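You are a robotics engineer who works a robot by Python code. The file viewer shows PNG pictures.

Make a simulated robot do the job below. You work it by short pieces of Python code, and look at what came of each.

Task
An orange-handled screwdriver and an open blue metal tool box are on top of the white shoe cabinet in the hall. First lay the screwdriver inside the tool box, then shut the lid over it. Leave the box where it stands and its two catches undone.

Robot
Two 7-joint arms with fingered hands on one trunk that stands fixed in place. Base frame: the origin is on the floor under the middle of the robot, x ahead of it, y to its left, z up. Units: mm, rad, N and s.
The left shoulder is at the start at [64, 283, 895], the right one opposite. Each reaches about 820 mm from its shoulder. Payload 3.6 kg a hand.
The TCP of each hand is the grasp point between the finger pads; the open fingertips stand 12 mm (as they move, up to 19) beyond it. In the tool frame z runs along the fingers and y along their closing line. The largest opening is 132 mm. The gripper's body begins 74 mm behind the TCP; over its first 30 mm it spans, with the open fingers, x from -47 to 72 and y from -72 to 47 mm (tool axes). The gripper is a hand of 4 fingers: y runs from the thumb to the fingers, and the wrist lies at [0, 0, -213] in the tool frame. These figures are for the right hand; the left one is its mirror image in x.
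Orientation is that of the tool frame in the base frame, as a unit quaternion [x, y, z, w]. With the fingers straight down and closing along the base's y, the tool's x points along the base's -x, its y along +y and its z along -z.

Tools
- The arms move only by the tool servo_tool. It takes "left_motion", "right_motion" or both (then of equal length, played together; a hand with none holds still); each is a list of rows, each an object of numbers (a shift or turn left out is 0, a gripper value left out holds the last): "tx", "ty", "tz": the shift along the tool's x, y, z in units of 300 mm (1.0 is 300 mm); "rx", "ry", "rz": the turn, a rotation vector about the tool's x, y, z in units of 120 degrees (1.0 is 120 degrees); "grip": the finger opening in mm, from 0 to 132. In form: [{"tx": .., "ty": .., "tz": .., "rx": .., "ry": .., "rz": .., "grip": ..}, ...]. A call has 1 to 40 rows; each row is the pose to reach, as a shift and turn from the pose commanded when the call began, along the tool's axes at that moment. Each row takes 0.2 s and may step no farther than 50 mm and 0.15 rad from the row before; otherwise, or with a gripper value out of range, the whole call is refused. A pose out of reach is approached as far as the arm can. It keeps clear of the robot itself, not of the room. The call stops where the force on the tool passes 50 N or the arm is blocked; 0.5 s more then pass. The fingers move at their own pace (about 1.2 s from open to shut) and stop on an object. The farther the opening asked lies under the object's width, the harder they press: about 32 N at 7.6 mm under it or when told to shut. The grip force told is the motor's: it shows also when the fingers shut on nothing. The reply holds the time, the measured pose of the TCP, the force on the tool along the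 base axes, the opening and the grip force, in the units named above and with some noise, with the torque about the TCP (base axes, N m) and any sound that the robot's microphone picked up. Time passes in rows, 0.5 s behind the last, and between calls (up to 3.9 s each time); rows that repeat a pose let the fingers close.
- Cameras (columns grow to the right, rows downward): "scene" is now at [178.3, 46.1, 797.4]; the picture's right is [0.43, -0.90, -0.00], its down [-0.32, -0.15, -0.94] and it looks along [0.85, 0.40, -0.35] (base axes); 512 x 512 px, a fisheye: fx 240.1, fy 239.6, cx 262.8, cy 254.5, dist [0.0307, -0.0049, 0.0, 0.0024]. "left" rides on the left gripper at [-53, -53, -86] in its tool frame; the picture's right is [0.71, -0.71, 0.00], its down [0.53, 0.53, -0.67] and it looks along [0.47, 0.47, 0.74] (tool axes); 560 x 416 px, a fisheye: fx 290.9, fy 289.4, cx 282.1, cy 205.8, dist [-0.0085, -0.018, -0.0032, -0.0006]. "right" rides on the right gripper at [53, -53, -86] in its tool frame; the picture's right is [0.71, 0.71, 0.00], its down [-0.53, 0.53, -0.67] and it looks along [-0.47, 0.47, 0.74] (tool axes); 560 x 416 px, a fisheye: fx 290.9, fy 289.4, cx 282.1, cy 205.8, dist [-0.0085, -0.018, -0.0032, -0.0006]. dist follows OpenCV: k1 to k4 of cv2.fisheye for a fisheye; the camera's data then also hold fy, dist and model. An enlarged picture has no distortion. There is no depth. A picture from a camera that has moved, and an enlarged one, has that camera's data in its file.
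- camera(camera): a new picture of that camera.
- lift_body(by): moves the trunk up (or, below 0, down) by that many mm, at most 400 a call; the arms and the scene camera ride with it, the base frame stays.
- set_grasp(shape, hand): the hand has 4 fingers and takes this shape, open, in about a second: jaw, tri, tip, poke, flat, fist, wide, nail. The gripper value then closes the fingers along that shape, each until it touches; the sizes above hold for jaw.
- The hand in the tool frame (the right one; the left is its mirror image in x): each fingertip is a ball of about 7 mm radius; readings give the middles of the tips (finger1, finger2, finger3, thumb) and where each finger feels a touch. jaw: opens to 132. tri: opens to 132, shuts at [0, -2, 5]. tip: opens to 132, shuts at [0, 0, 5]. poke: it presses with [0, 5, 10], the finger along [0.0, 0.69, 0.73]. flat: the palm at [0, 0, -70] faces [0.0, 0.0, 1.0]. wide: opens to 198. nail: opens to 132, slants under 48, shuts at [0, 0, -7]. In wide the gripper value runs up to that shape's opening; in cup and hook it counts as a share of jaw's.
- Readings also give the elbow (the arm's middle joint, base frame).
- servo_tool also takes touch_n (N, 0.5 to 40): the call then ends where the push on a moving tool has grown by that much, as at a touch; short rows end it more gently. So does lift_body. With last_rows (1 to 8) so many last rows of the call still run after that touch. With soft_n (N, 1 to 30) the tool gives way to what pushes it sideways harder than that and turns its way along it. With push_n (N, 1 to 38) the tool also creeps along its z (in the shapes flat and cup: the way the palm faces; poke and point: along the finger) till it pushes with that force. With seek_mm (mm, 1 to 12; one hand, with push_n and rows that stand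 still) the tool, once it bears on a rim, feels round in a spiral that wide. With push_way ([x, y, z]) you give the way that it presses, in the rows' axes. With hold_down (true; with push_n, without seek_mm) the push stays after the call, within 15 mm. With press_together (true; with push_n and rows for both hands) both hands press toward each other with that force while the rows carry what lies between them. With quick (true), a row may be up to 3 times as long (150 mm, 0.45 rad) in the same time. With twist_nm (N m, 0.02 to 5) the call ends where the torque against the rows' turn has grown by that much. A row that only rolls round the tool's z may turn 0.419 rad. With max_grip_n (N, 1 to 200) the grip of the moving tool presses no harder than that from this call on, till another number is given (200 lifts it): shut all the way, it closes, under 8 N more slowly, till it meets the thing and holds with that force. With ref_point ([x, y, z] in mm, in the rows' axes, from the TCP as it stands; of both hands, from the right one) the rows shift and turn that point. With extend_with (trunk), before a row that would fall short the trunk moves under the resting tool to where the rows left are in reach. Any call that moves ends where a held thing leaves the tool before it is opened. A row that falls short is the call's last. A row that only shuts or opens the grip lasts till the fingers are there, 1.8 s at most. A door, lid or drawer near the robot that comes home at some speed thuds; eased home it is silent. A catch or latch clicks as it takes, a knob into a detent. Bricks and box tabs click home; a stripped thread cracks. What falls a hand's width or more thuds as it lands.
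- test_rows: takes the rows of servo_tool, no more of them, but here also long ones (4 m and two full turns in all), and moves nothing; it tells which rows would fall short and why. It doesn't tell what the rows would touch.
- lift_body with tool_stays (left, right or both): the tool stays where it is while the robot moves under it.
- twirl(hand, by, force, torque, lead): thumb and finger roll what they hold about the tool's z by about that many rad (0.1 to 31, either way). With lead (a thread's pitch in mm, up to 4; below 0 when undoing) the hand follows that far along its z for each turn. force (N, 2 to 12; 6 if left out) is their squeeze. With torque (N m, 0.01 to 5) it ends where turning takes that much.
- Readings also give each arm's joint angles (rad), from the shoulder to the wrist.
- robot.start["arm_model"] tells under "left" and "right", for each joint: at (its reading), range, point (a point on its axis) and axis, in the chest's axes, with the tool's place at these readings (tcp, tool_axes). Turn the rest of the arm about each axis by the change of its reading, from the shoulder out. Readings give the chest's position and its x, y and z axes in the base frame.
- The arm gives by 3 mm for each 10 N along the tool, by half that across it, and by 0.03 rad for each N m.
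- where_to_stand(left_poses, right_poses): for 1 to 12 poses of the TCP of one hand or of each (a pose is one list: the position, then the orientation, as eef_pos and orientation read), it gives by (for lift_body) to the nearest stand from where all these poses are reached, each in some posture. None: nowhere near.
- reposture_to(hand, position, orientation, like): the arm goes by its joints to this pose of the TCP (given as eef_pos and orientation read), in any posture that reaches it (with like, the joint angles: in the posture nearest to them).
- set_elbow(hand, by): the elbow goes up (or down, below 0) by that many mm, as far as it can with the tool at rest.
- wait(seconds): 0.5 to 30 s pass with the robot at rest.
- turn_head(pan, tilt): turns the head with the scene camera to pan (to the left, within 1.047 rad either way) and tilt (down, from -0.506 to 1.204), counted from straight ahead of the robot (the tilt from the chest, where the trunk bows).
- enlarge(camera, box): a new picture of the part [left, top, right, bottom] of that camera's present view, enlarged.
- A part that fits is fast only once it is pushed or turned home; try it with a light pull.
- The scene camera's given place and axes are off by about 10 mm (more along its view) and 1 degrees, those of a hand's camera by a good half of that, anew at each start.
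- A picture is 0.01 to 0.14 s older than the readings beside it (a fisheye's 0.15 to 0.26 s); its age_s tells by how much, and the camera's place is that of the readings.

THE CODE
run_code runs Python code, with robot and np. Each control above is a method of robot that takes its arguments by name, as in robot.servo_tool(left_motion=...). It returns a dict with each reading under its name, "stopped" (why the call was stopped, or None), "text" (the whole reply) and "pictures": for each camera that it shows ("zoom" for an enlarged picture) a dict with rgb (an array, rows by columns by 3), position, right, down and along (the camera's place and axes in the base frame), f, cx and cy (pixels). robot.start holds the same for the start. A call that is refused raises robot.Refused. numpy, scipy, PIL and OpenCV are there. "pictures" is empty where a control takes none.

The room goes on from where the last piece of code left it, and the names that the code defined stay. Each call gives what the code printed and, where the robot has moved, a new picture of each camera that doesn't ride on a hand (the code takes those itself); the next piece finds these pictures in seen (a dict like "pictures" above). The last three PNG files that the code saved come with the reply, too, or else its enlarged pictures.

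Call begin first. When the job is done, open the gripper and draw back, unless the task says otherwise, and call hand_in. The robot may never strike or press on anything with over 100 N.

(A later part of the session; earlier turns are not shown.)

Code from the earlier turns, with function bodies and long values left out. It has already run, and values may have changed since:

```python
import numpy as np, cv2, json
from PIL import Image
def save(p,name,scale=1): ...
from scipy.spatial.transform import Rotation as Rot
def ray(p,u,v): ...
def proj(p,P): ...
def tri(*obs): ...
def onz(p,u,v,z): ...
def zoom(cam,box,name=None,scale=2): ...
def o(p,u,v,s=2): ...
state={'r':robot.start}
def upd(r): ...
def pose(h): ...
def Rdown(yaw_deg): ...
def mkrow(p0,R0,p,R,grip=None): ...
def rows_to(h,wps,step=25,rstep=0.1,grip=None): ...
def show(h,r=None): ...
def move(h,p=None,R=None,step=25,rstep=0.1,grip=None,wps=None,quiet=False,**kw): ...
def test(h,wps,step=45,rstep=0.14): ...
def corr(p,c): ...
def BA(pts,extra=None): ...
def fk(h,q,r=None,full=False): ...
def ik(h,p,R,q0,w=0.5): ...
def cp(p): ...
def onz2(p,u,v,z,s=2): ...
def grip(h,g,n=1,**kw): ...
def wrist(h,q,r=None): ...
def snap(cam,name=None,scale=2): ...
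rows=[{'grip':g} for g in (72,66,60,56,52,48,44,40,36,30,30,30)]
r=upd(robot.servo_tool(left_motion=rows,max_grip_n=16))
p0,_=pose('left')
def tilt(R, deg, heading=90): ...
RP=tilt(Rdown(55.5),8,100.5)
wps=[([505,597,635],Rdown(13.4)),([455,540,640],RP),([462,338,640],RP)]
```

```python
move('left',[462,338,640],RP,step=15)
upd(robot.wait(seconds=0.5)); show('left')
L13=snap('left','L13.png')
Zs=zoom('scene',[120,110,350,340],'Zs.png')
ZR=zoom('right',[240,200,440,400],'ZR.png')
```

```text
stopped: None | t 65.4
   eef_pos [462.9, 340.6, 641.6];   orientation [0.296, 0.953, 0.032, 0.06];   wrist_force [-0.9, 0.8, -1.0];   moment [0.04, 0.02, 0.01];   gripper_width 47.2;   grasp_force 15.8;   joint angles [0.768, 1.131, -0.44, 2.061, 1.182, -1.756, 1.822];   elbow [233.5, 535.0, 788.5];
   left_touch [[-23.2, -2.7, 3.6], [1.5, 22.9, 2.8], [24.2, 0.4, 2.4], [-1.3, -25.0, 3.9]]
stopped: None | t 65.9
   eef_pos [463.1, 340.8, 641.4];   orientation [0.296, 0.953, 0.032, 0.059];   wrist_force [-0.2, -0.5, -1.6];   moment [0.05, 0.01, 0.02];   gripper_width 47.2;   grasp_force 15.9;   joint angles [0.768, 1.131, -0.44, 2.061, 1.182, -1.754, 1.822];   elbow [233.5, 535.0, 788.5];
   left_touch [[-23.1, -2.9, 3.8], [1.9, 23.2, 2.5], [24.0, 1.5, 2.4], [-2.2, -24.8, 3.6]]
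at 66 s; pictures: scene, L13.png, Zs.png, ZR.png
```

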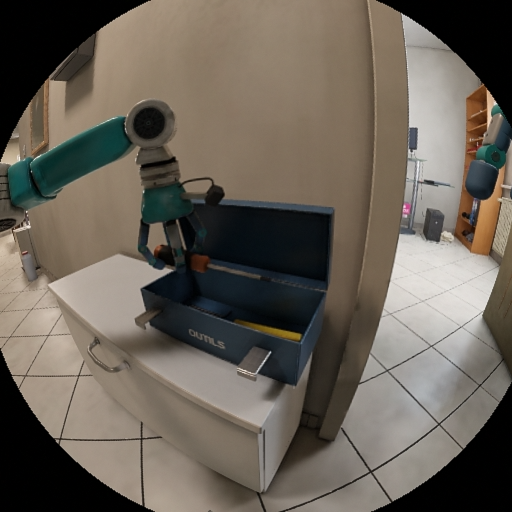

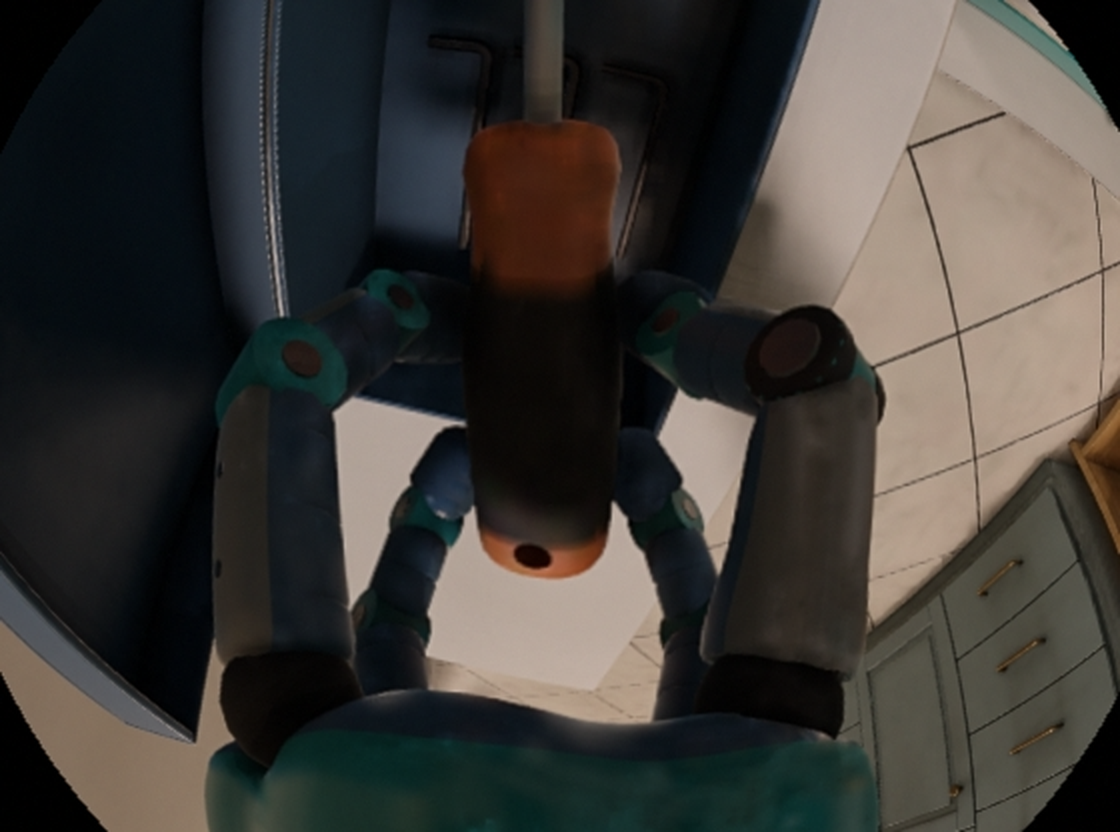

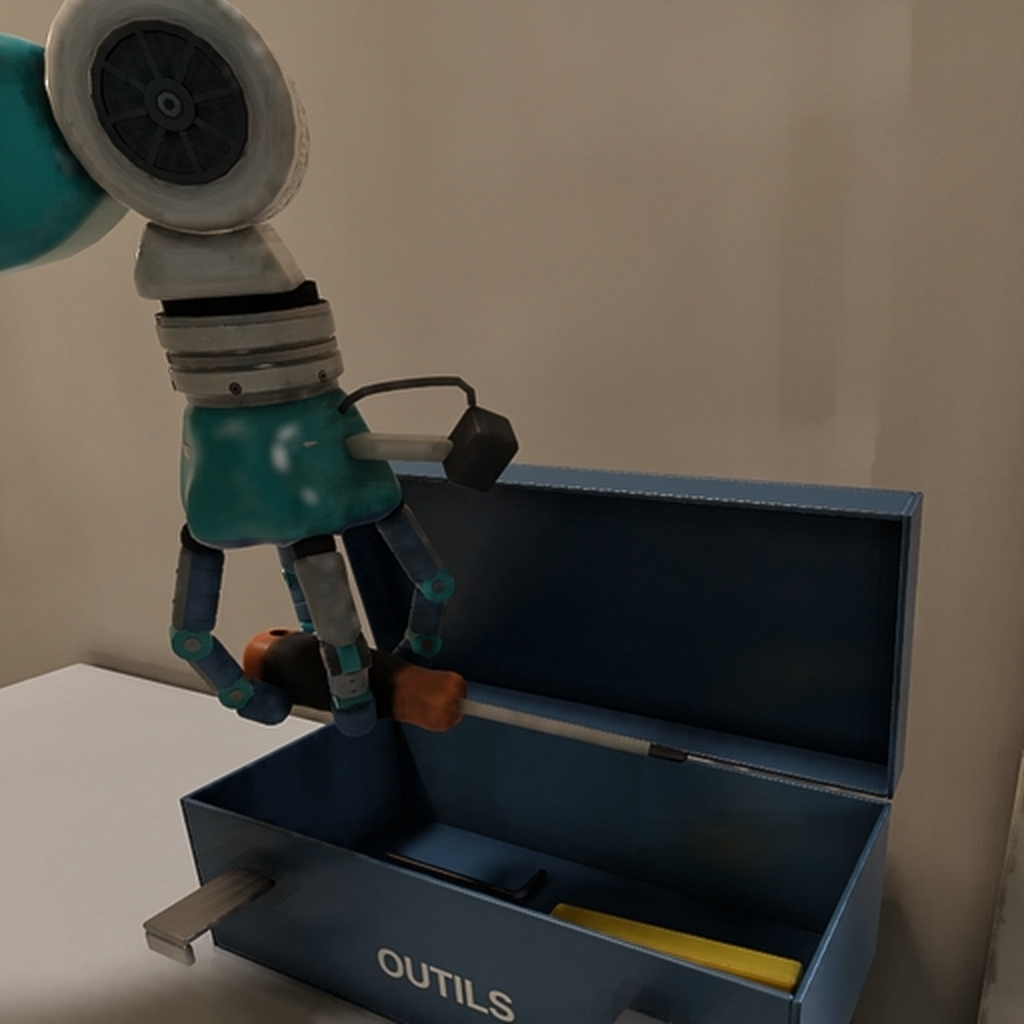

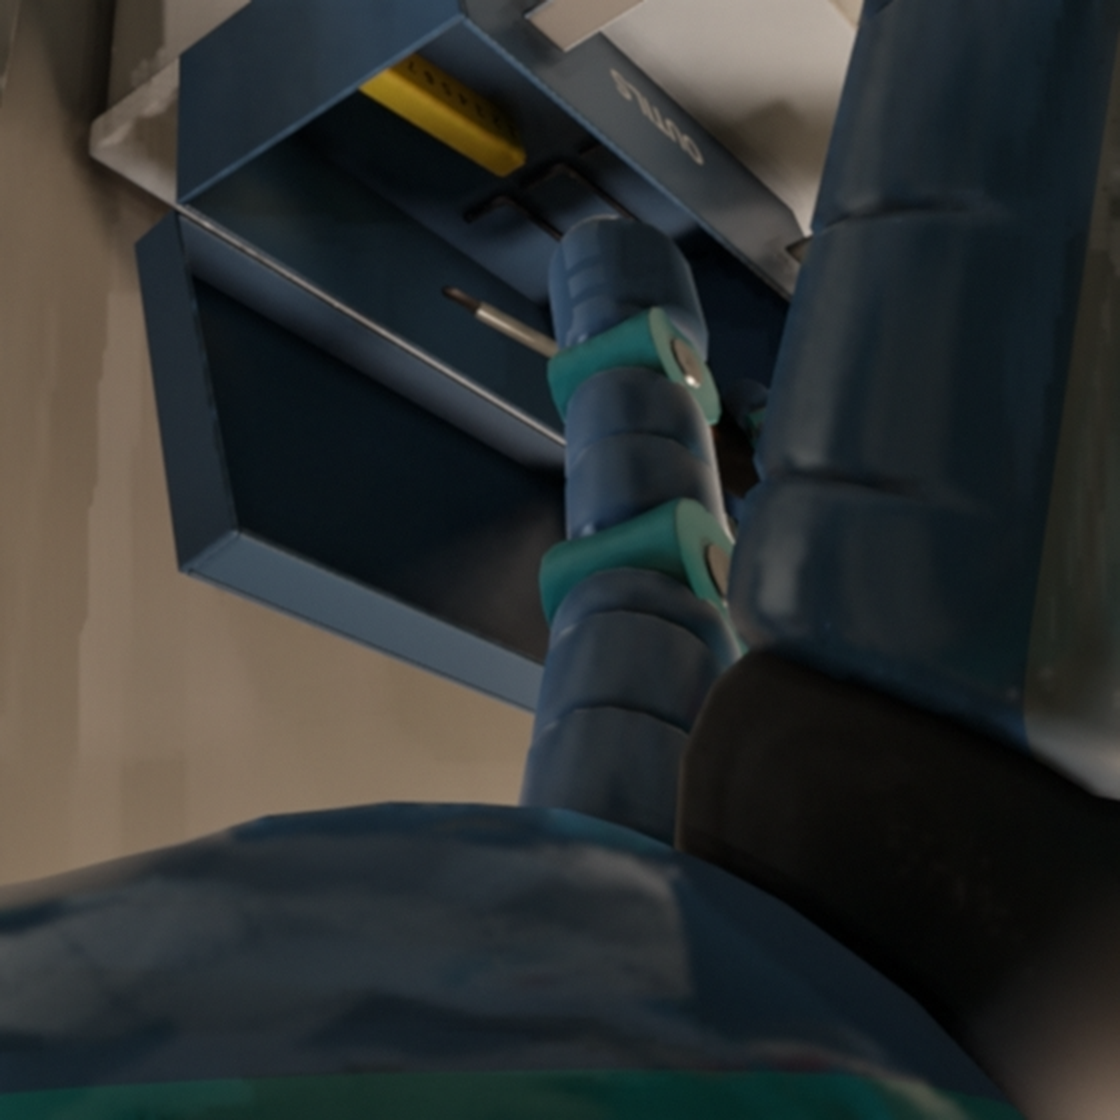

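```python
RR=Rot.from_rotvec([np.radians(25),0,0])*Rdown(135)
print(RR.apply([0,0,1]))
test('right',[([460,-10,720],RR)])
move('right',[460,-10,720],RR,step=20)
move('left',wps=[([476,338,600],RP),([488,338,555],RP)],step=8,touch_n=3)
upd(robot.wait(seconds=0.5)); show('left')
R2=snap('right','R2.png')
L14=snap('left','L14.png')
```

```text
[ 0.          0.42261826 -0.90630779]
7 every row is in reach
right fingertips at the last pose, as now bent (base frame): [[408.0, -54.0, 695.0], [408.0, 38.0, 738.0], [510.0, 38.0, 738.0], [511.0, -55.0, 695.0]]
stopped: None | t 68.9
   eef_pos [461.4, -11.8, 721.4];   orientation [-0.373, 0.902, 0.199, 0.085];   wrist_force [0.5, 0.4, 0.1];   moment [0.03, -0.01, 0.0];   gripper_width 131.9;   grasp_force 0.1;   joint angles [1.506, 0.716, -1.028, 1.848, 1.539, -1.323, -0.948];   elbow [386.3, -377.1, 868.4];
   left_touch [[-22.5, -2.0, 3.5], [2.4, 23.0, 3.5], [23.8, 1.2, 2.2], [-2.0, -25.2, 4.4]]
stopped: None | t 73.0
   eef_pos [486.3, 338.2, 556.5];   orientation [0.296, 0.953, 0.032, 0.059];   wrist_force [-0.1, 0.4, -1.2];   moment [0.02, 0.01, 0.02];   gripper_width 46.9;   grasp_force 15.7;   joint angles [0.716, 1.011, -0.562, 1.883, 0.998, -1.597, 1.731];   elbow [232.7, 514.0, 749.2];
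   left_touch [[-22.6, -1.7, 3.3], [1.6, 23.1, 2.6], [24.0, 0.8, 2.0], [-2.5, -24.9, 4.0]]
stopped: None | t 73.5
   eef_pos [486.1, 338.1, 556.4];   orientation [0.296, 0.953, 0.032, 0.059];   wrist_force [0.2, -0.5, -0.5];   moment [0.03, 0.02, 0.01];   gripper_width 46.9;   grasp_force 15.9;   joint angles [0.716, 1.011, -0.564, 1.883, 0.995, -1.597, 1.731];   elbow [233.2, 513.6, 750.5];
   left_touch [[-23.4, -2.6, 3.2], [1.3, 23.0, 3.0], [23.8, 1.9, 1.8], [-2.0, -24.4, 3.7]]
at 74 s; pictures: scene, R2.png, L14.png
```

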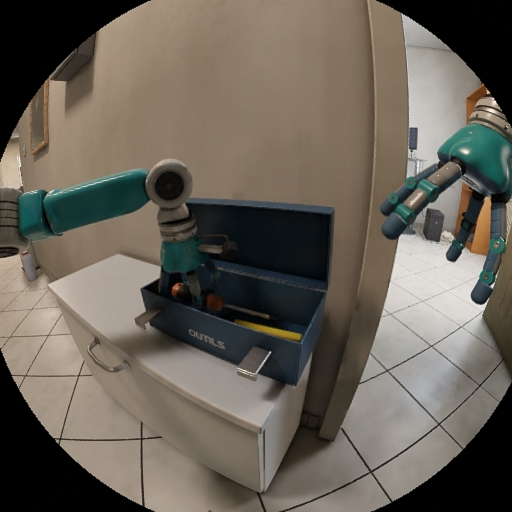

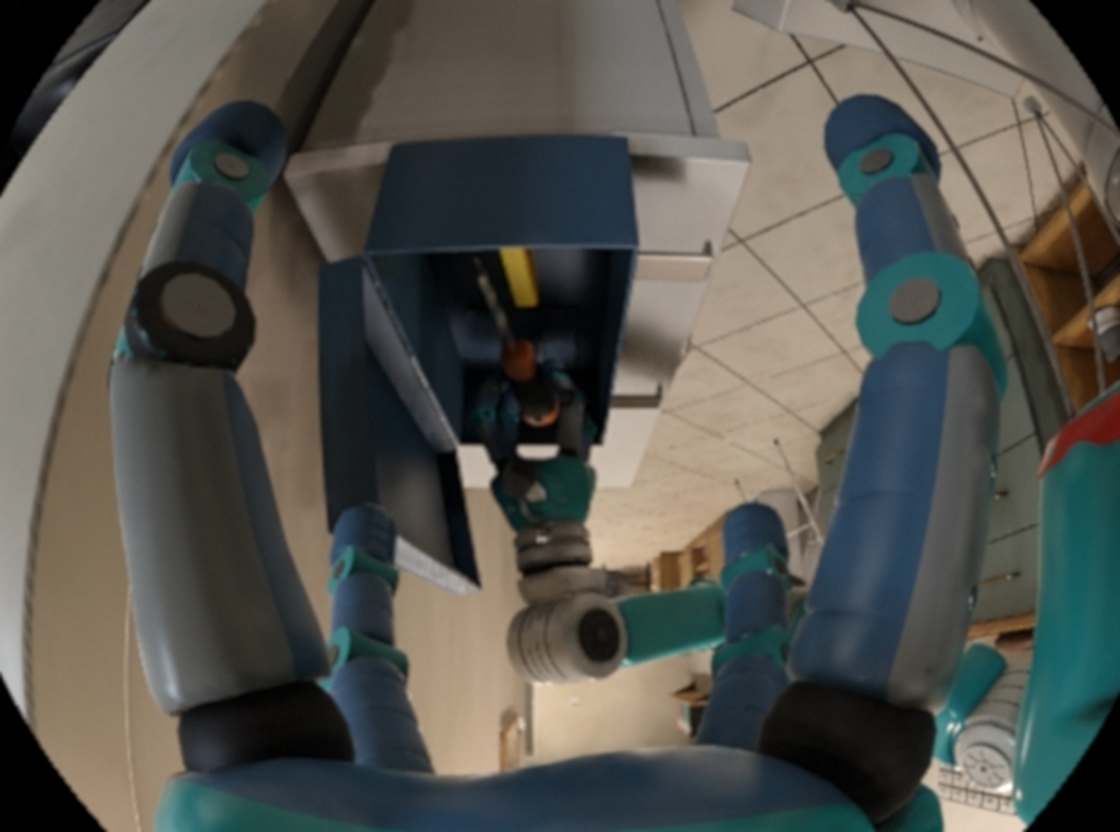

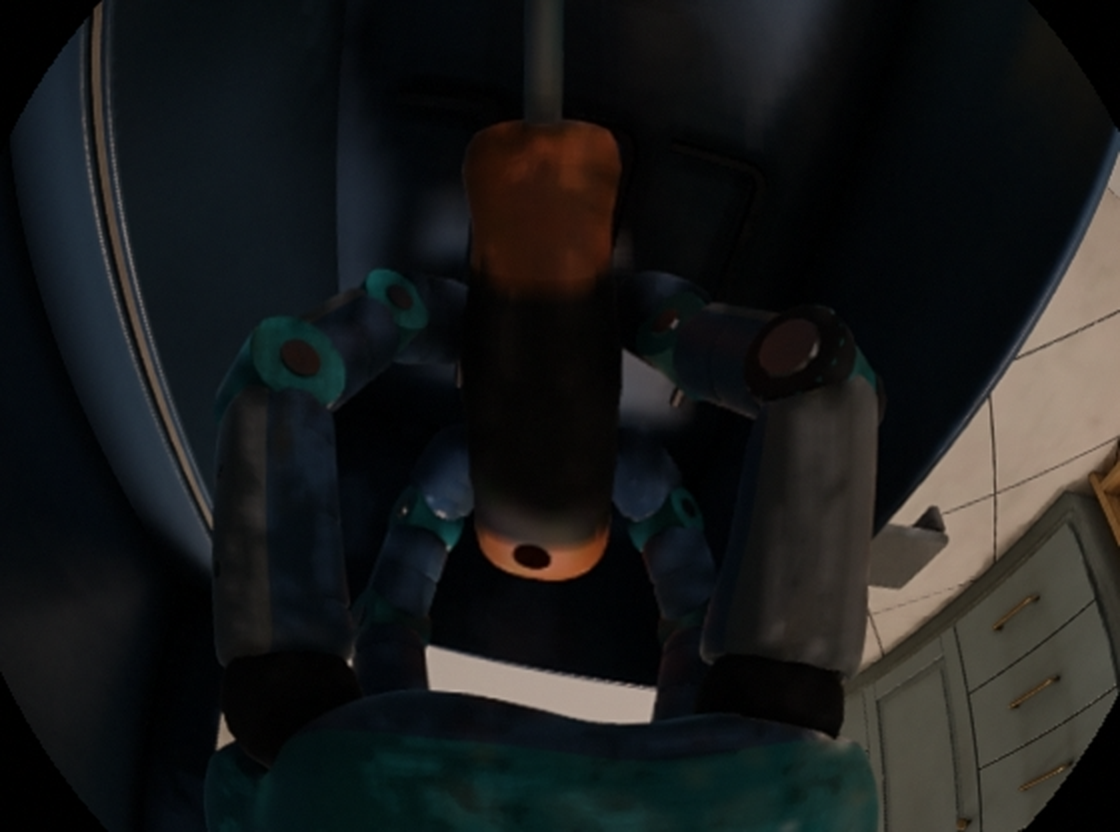

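```python
r=move('left',[495,338,534],RP,step=5,touch_n=2.5)
if not r['stopped']:
    r=move('left',[496,338,512],RP,step=1.5,touch_n=2.0)
print(r['left_fingertips'])
ZR=zoom('right',[190,90,350,250],'ZR.png')
L15=snap('left'); 
def bright(p,name,g=0.5,scale=2):
    a=(255*(np.asarray(p['rgb'])/255.)**g).astype(np.uint8); im=Image.fromarray(a); im.resize((int(im.width*scale),int(im.height*scale)),Image.LANCZOS).save(name)
bright(L15,'L15.png'); bright(ZR,'ZR.png',0.6)
```

```text
stopped: None | t 75.0
   eef_pos [496.9, 338.7, 532.3];   orientation [0.297, 0.952, 0.035, 0.062];   wrist_force [-0.1, 0.2, -0.2];   moment [0.03, 0.0, 0.0];   gripper_width 46.9;   grasp_force 16.2;   joint angles [0.716, 0.97, -0.593, 1.81, 0.948, -1.55, 1.702];   elbow [233.9, 508.1, 739.4];
   left_touch [[-23.8, -1.4, 3.6], [2.2, 22.9, 3.0], [24.2, 1.4, 2.5], [-2.0, -25.4, 4.2]]
stopped: stopped in row 9 (left hand): the force on the tool changed by as much as was asked; the commanded pose now lies on the row's line, as far along as the tool got | t 77.4
   eef_pos [495.6, 336.2, 524.0];   orientation [0.295, 0.953, 0.031, 0.065];   wrist_force [-0.1, 0.4, 0.2];   moment [-0.01, -0.04, -0.01];   gripper_width 47.2;   grasp_force 16.1;   joint angles [0.7, 0.96, -0.599, 1.799, 0.934, -1.525, 1.696];   elbow [230.8, 502.9, 734.1];
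   left_touch [[-23.0, -2.3, 2.0], [1.8, 22.9, 3.2], [24.1, 2.3, 2.3], [-2.0, -25.0, 2.7]]
[[-26.1, 0.0, 2.8], [-0.3, 26.0, 4.0], [26.9, 0.6, 4.4], [0.2, -28.2, 4.4]]
at 77 s; pictures: scene, L15.png, ZR.png
```

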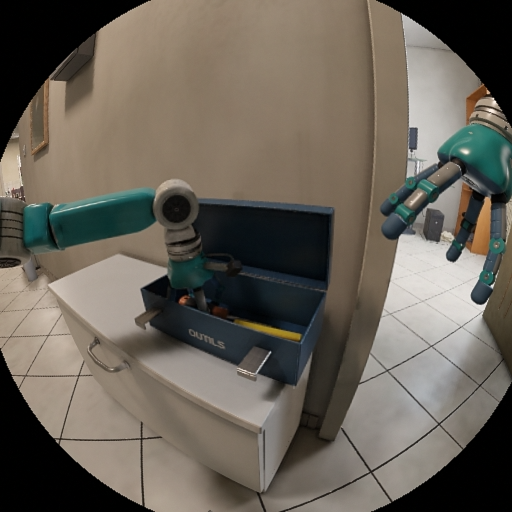

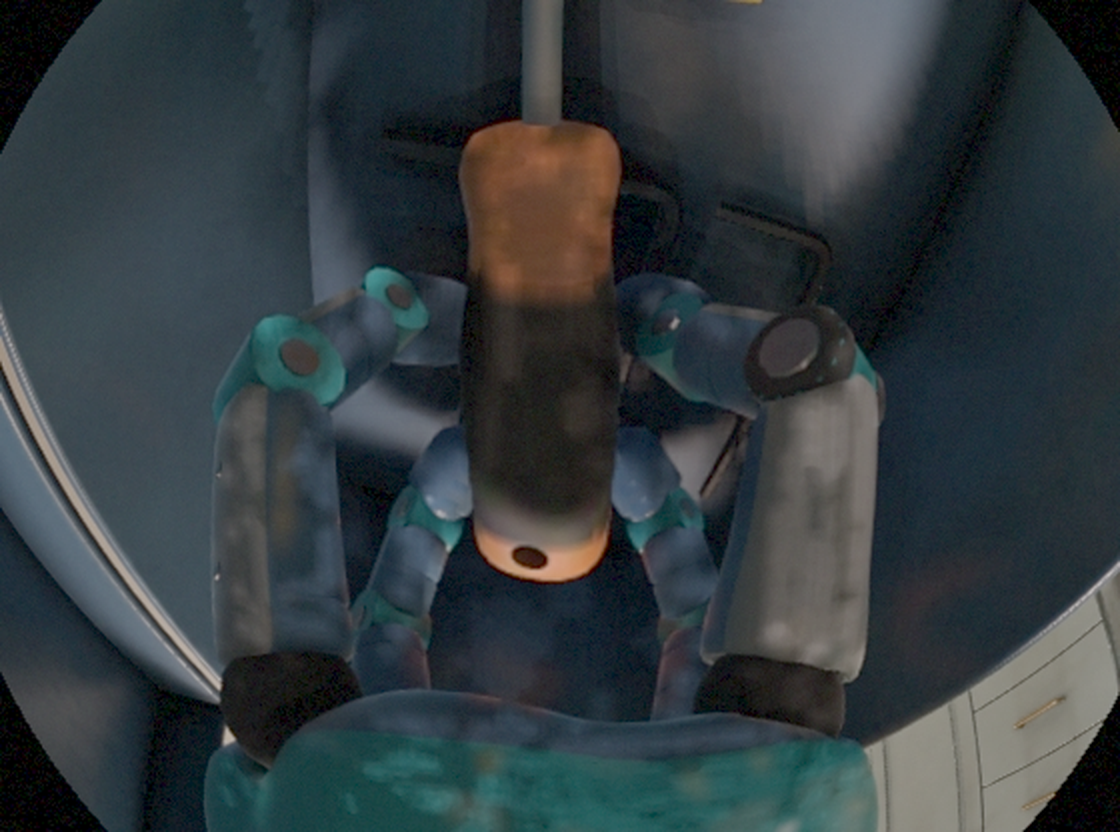

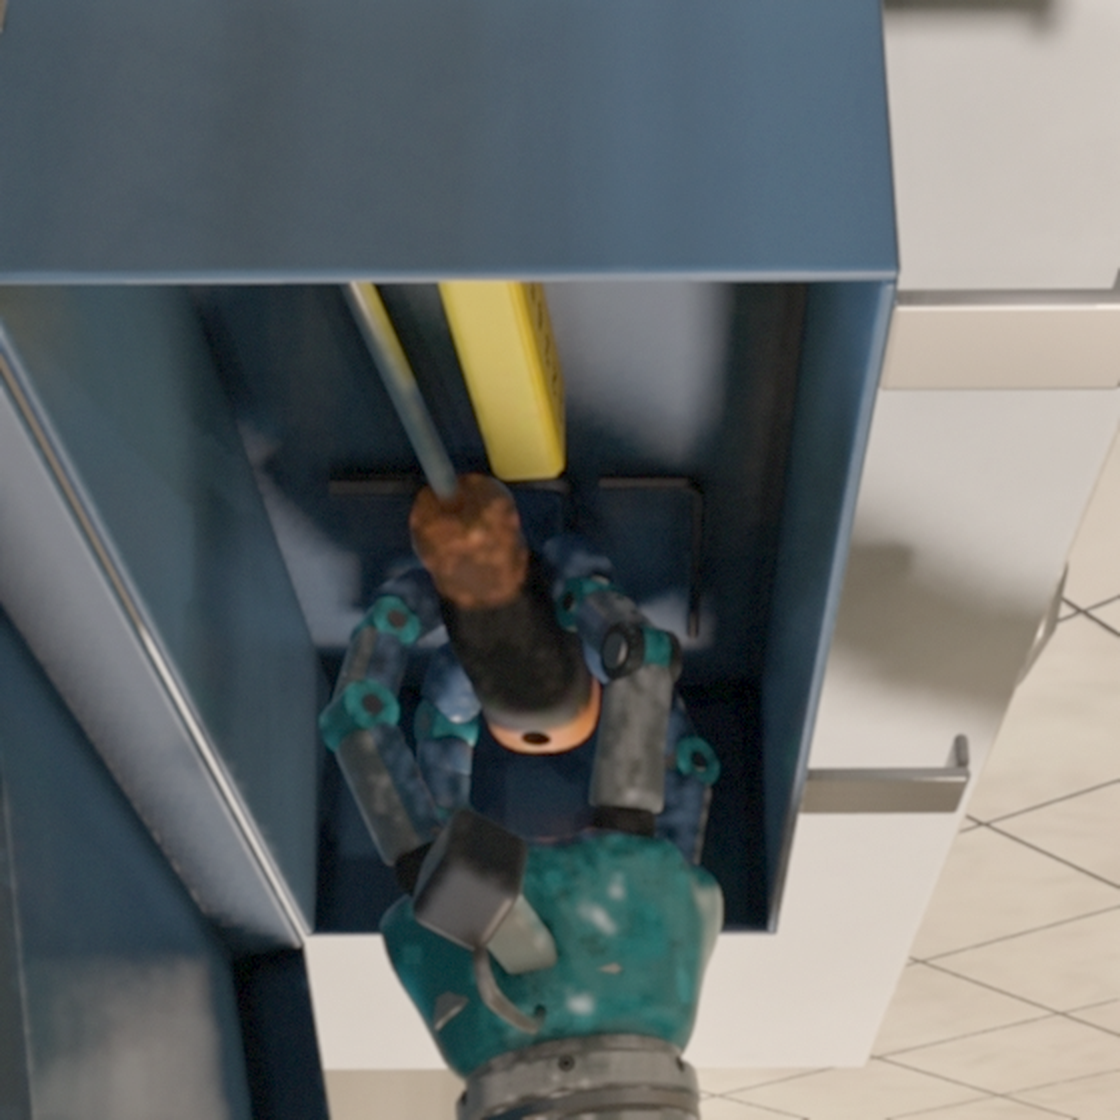

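```python
r=upd(robot.wait(seconds=1.0)); print(r['left_mean force'])
rows=[{'grip':g} for g in (40,40,44,44,48,48,52,52,56,56,60,60,64,64,68,68)]
r=upd(robot.servo_tool(left_motion=rows)); show('left'); print(r['left_fingertips'])
print([l for l in r['text'].split('\n') if 'sound' in l.lower() or 'hear' in l.lower()])
ZR=zoom('right',[190,90,350,250]); L16=snap('left'); bright(L16,'L16.png'); bright(ZR,'ZR.png',0.6)
```

```text
[0.0, 0.02, 0.25]
stopped: None | t 82.3
   eef_pos [494.3, 335.7, 521.7];   orientation [0.296, 0.952, 0.031, 0.065];   wrist_force [0.1, -0.4, 0.2];   moment [0.02, 0.02, 0.02];   gripper_width 67.4;   grasp_force 0.1;   joint angles [0.698, 0.96, -0.599, 1.799, 0.934, -1.525, 1.695];   elbow [230.8, 502.9, 734.1];
[[-40.0, 0.6, 4.6], [0.6, 39.8, 5.8], [39.5, -0.1, 5.1], [0.7, -39.1, 4.7]]
[]
at 82 s; pictures: scene, L16.png, ZR.png
```

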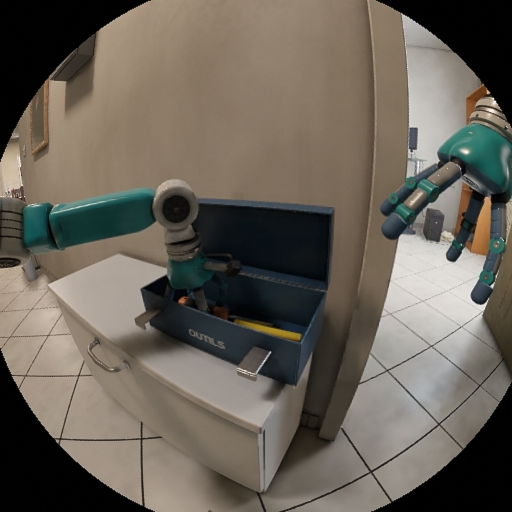

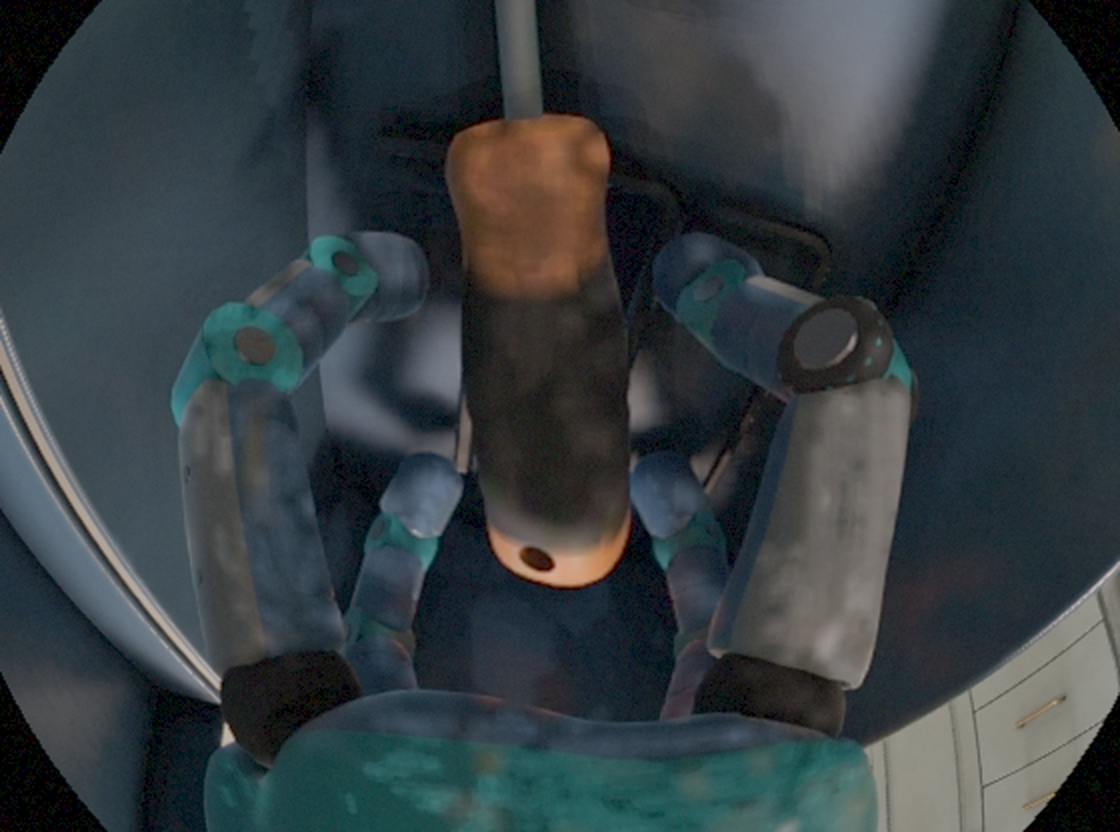

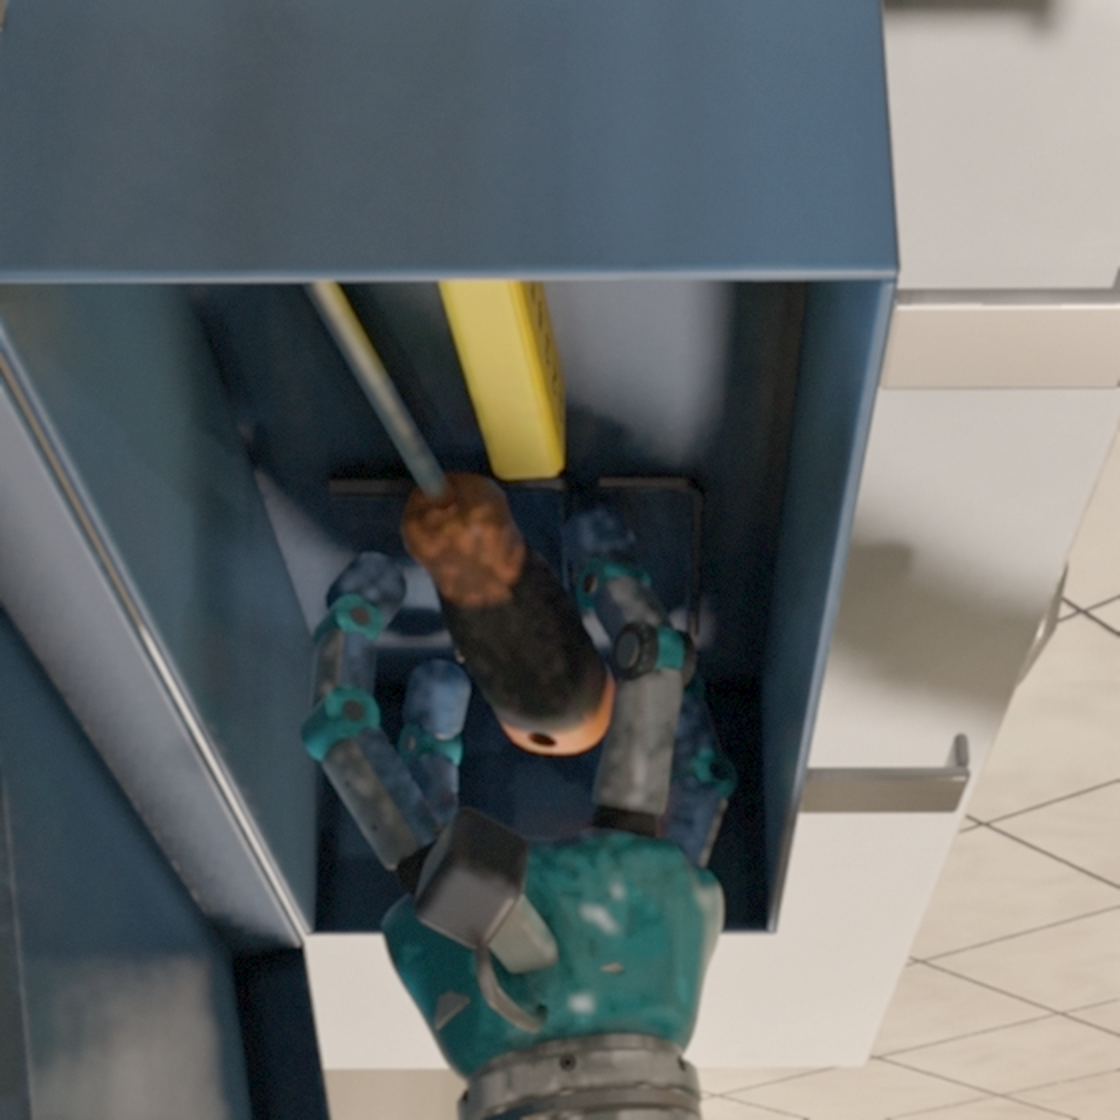

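```python
r=grip('left',75,2)
r=move('left',wps=[([488,337,556],RP),([476,338,600],RP),([455,338,650],RP)],step=8,touch_n=3)
ZR=zoom('right',[190,90,350,250]); L17=snap('left'); bright(L17,'L17.png',0.7); bright(ZR,'ZR.png',0.7)
```

```text
stopped: None | t 89.0
   eef_pos [456.7, 338.3, 649.1];   orientation [0.296, 0.952, 0.034, 0.062];   wrist_force [0.9, -1.1, 0.1];   moment [0.02, -0.02, 0.02];   gripper_width 74.3;   grasp_force 0.1;   joint angles [0.791, 1.173, -0.466, 2.096, 1.216, -1.738, 1.861];   elbow [232.9, 539.3, 804.8];
at 89 s; pictures: scene, L17.png, ZR.png
```

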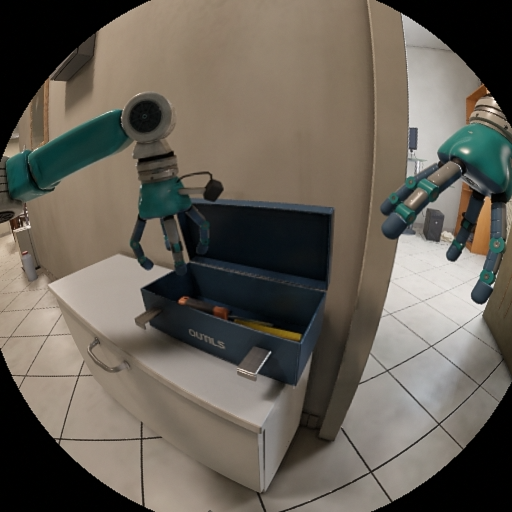

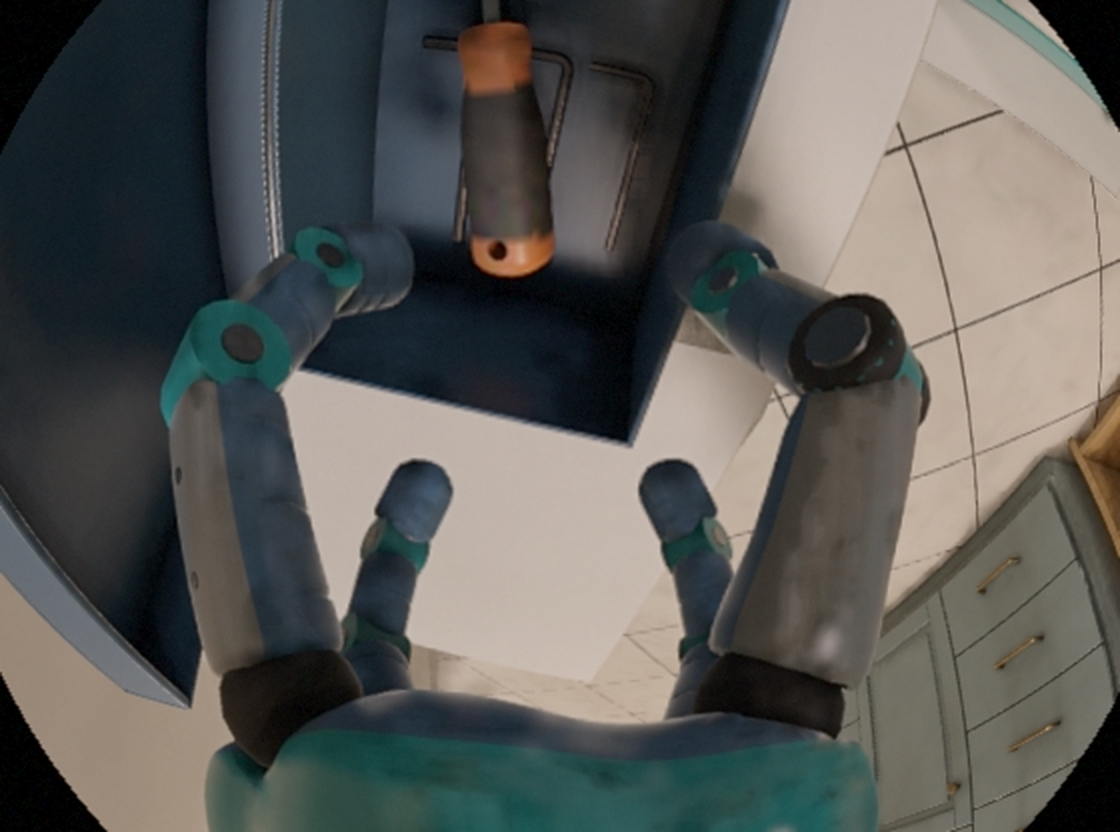

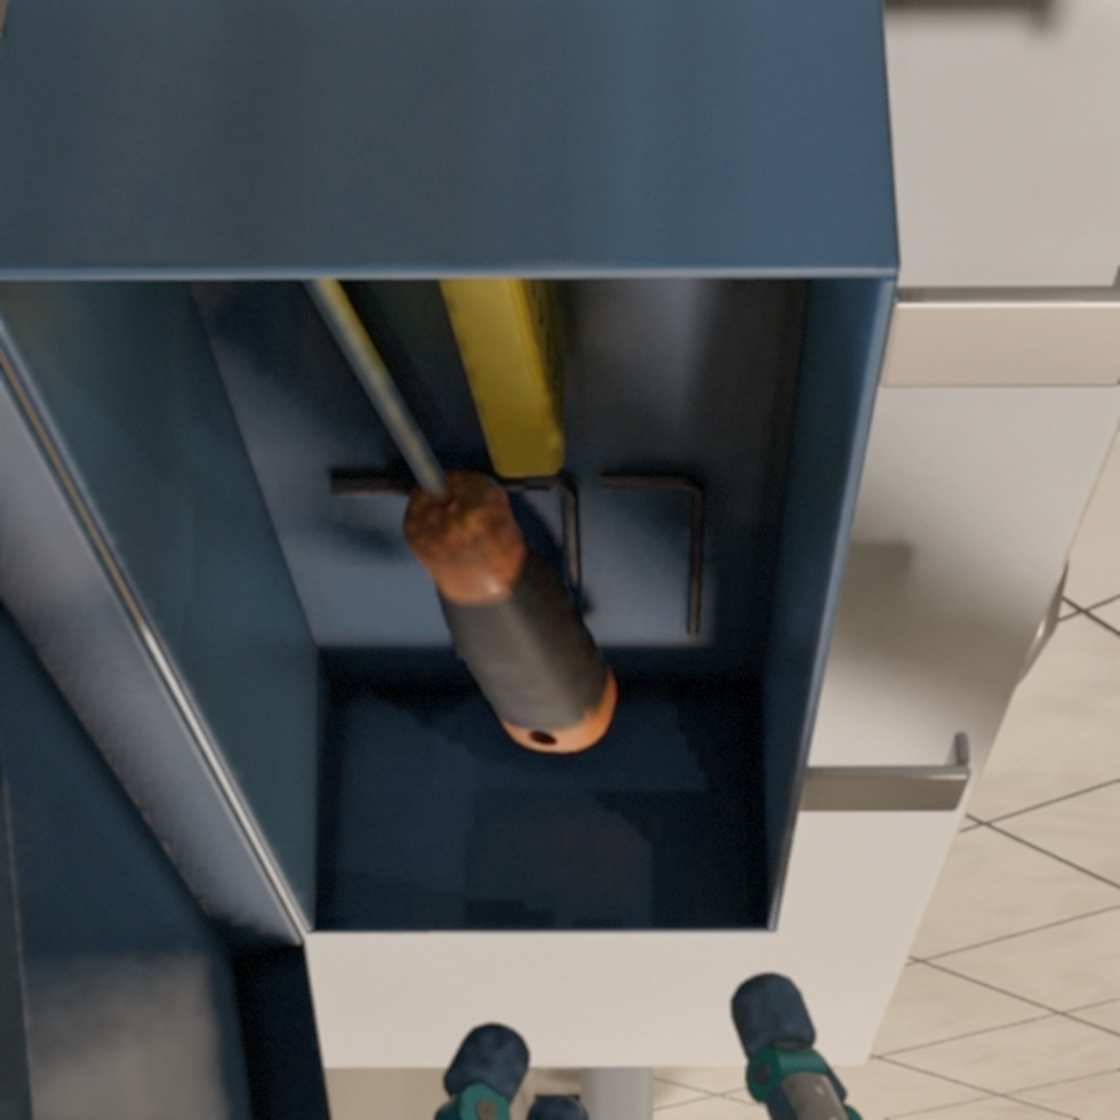

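```python
H=np.array([561.,0,583.])
def un(th):
    a=np.radians(th); return np.array([-np.cos(a),0,np.sin(a)]),np.array([np.sin(a),0,np.cos(a)])
def Rp(phi): return tilt(Rdown(45),90-phi,90)
def lidpose(th,phi,uu=131,nn=12,y=270):
    u,n=un(th); R=Rp(phi); return H+uu*u+nn*n+np.array([0,y,0])-R.apply([0,0,5]),R
ths=[77,65,50,35,20,10]; phs=[68,60,50,38,28,22]
wps=[([440,320,760],Rp(75)),lidpose(77,68,180)]+[lidpose(t,p) for t,p in zip(ths,phs)]
for w in wps: print(np.round(w[0]))
test('left',wps)
q=np.array(state['r']['left_joint angles'])
for p,R in wps:
    q,e=ik('left',np.array(p,float),R,q); print(q.round(2),round(e,1),fk('left',q,full=True)[2][3].round(),fk('left',q,full=True)[2][5].round())
```

```text
[440 320 760]
[530. 270. 766.]
[541. 270. 718.]
[514. 270. 711.]
[483. 270. 695.]
[457. 270. 671.]
[438. 270. 641.]
[429. 270. 619.]
16 left hand would fall short: row 13, 14, 15, 16 (row 13: joint 4 at its end (1 is at the shoulder); short by 14.0 mm and 0.087 rad; another posture of the arm reaches the last pose; with extend_with the robot looks for a place from which the rows are in reach)
left fingertips at the last pose, as now bent (base frame): [[446.0, 240.0, 647.0], [445.0, 302.0, 647.0], [422.0, 302.0, 590.0], [422.0, 240.0, 590.0]]
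[ 0.94  1.26 -0.32  2.25  1.42 -1.84  1.83] 0.0 [244. 546. 852.] [385. 320. 966.]
[ 1.17  1.04 -0.53  2.02  1.17 -1.82  1.78] 0.0 [309. 491. 841.] [451. 270. 963.]
[ 1.09  1.02 -0.58  1.99  1.07 -1.72  1.75] 0.0 [302. 491. 818.] [462. 270. 915.]
[ 0.97  1.07 -0.56  2.2   0.94 -1.67  1.85] 0.0 [275. 511. 807.] [408. 270. 895.]
[ 0.8   1.12 -0.57  2.42  0.68 -1.59  1.97] 0.0 [239. 530. 789.] [346. 270. 858.]
[ 0.25  0.06 -0.01  2.51 -0.03 -1.63  0.87] 5.0 [107. 295. 582.] [294. 269. 801.]
[-0.07 -0.17 -0.    2.51 -0.02 -1.14  0.62] 1.7 [  6. 229. 590.] [251. 270. 740.]
[-0.22 -0.15 -0.05  2.45  0.03 -0.84  0.61] 0.0 [-38. 235. 601.] [232. 270. 699.]
at 89 s; pictures: scene
```

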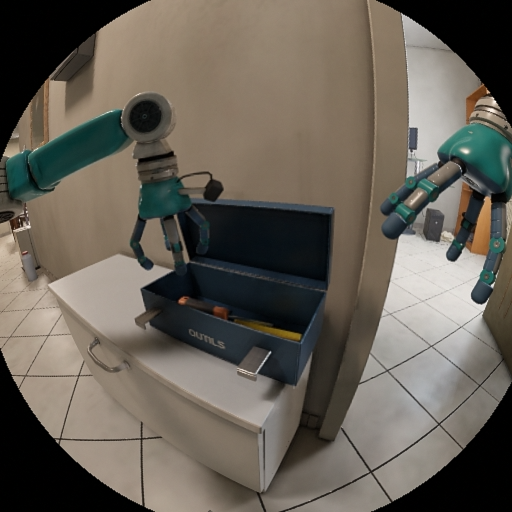

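```python
move('left',wps=[([440,338,700],RP),([440,320,770],Rp(75)),lidpose(77.3,70,185)],step=15,grip=82)
upd(robot.wait(seconds=0.7)); show('left')
L18=snap('left','L18.png'); ZR=zoom('right',[130,100,380,350],'ZR.png'); ZR['cam']='right'; ZR2=ZR
```

```text
stopped: None | t 92.8
   eef_pos [530.5, 271.1, 771.7];   orientation [0.376, 0.91, 0.065, 0.16];   wrist_force [-0.4, -0.1, -0.1];   moment [0.0, 0.0, -0.02];   gripper_width 81.4;   grasp_force 0.1;   joint angles [1.271, 1.124, -0.649, 1.988, 1.281, -1.749, 1.805];   elbow [309.9, 499.4, 874.6];
stopped: None | t 93.5
   eef_pos [530.4, 271.0, 771.6];   orientation [0.376, 0.91, 0.066, 0.16];   wrist_force [0.0, 0.6, 0.1];   moment [-0.03, -0.02, 0.01];   gripper_width 81.4;   grasp_force 0.0;   joint angles [1.271, 1.124, -0.649, 1.988, 1.281, -1.749, 1.805];   elbow [309.9, 499.4, 874.6];
at 93 s; pictures: scene, L18.png, ZR.png
```

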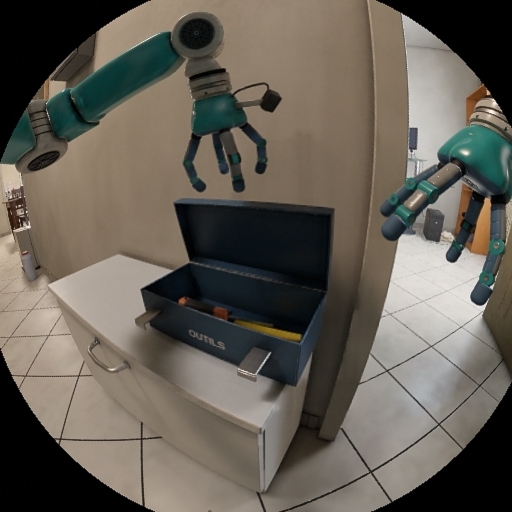

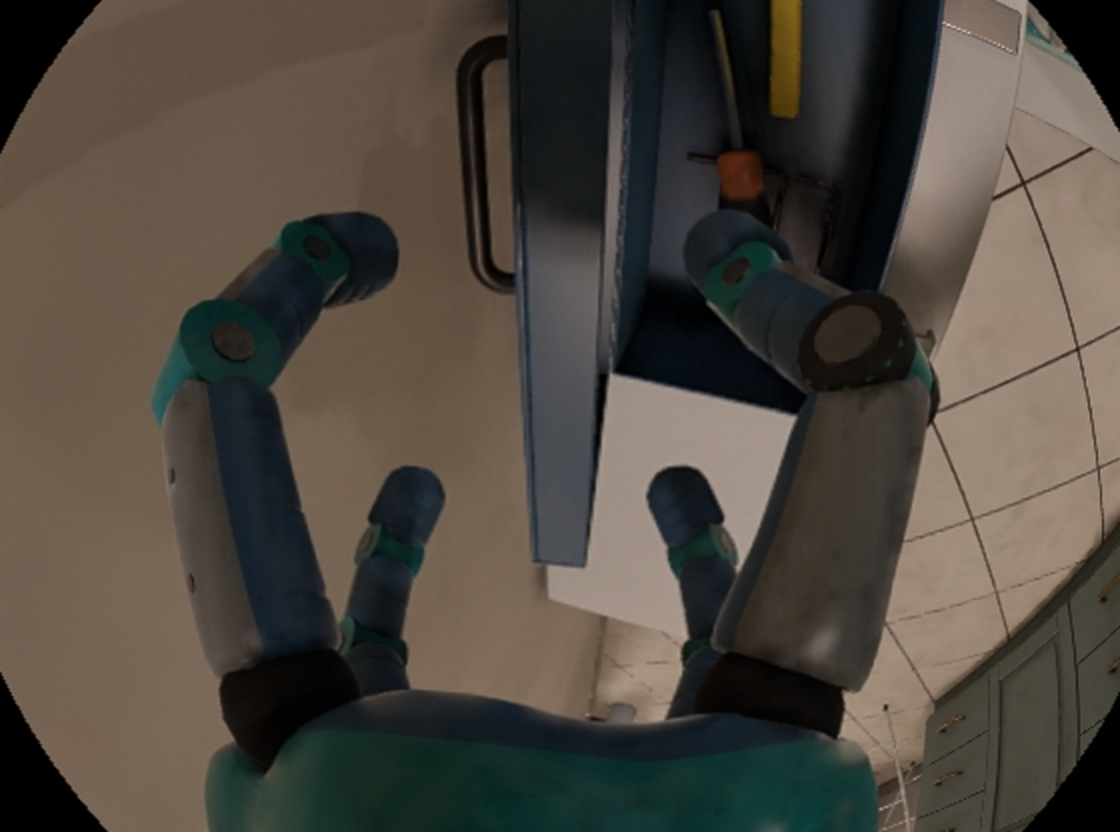

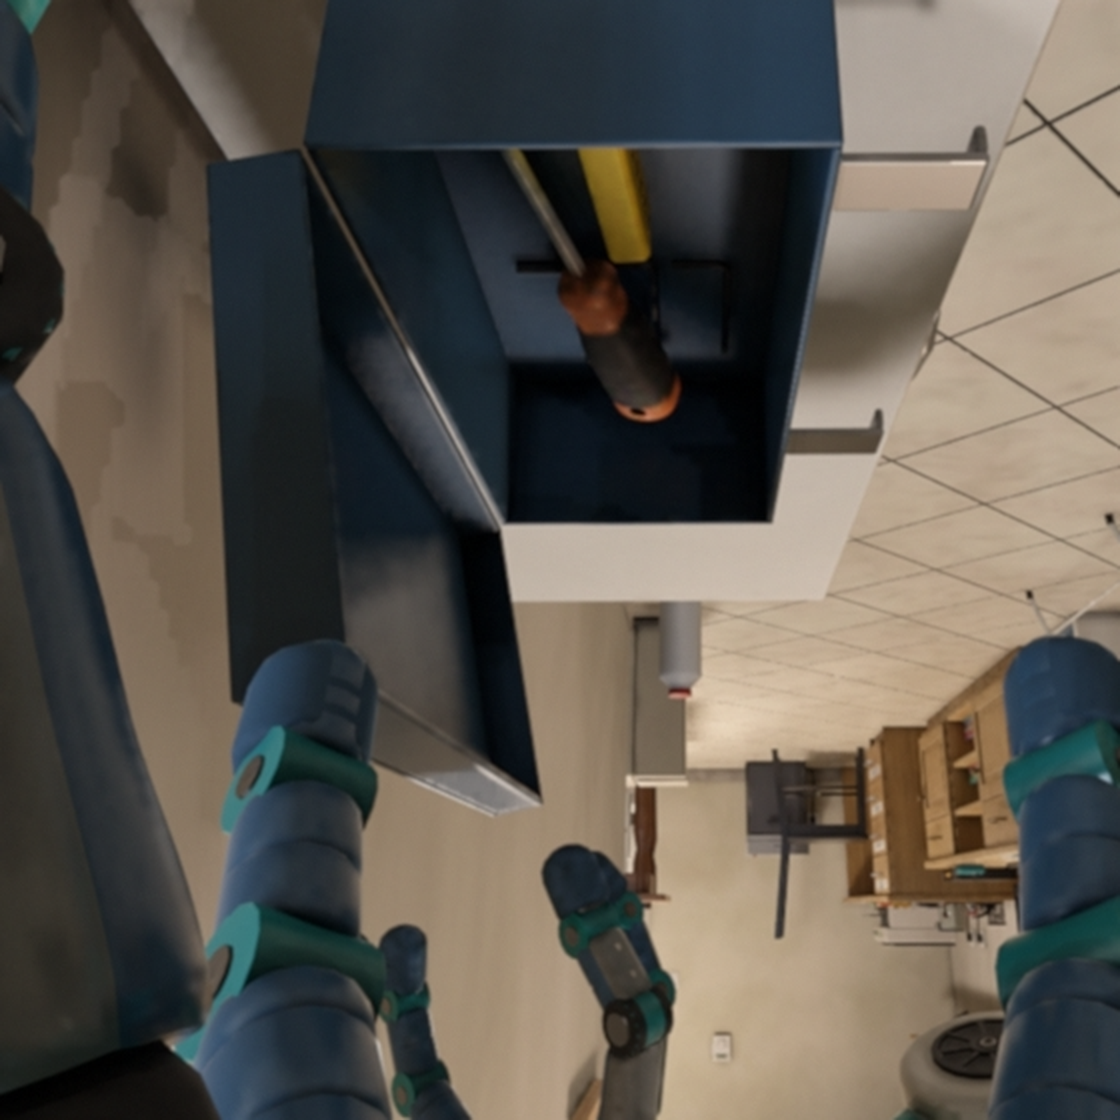

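```python
r=move('left',*lidpose(77.3,70,130),step=5,touch_n=2.5)
r=grip('left',60,3); show('left'); print(r['left_fingertips'])
L19=snap('left','L19.png'); ZR=zoom('right',[170,220,310,360],'ZR.png')
```

```text
stopped: None | t 96.2
   eef_pos [542.8, 270.1, 717.8];   orientation [0.376, 0.91, 0.066, 0.16];   wrist_force [0.3, 0.1, -0.8];   moment [-0.02, -0.01, 0.02];   gripper_width 81.4;   grasp_force 0.1;   joint angles [1.18, 1.086, -0.705, 1.96, 1.166, -1.653, 1.784];   elbow [305.7, 498.9, 847.8];
stopped: None | t 97.7
   eef_pos [542.8, 269.8, 717.7];   orientation [0.376, 0.91, 0.066, 0.16];   wrist_force [0.1, -0.2, 0.2];   moment [0.01, -0.04, -0.01];   gripper_width 59.9;   grasp_force 0.0;   joint angles [1.18, 1.084, -0.705, 1.962, 1.166, -1.653, 1.784];   elbow [305.7, 498.9, 847.8];
[[-37.6, 0.4, 5.1], [0.1, 37.2, 5.0], [36.1, -0.3, 4.3], [0.3, -36.6, 4.5]]
at 98 s; pictures: scene, L19.png, ZR.png
```

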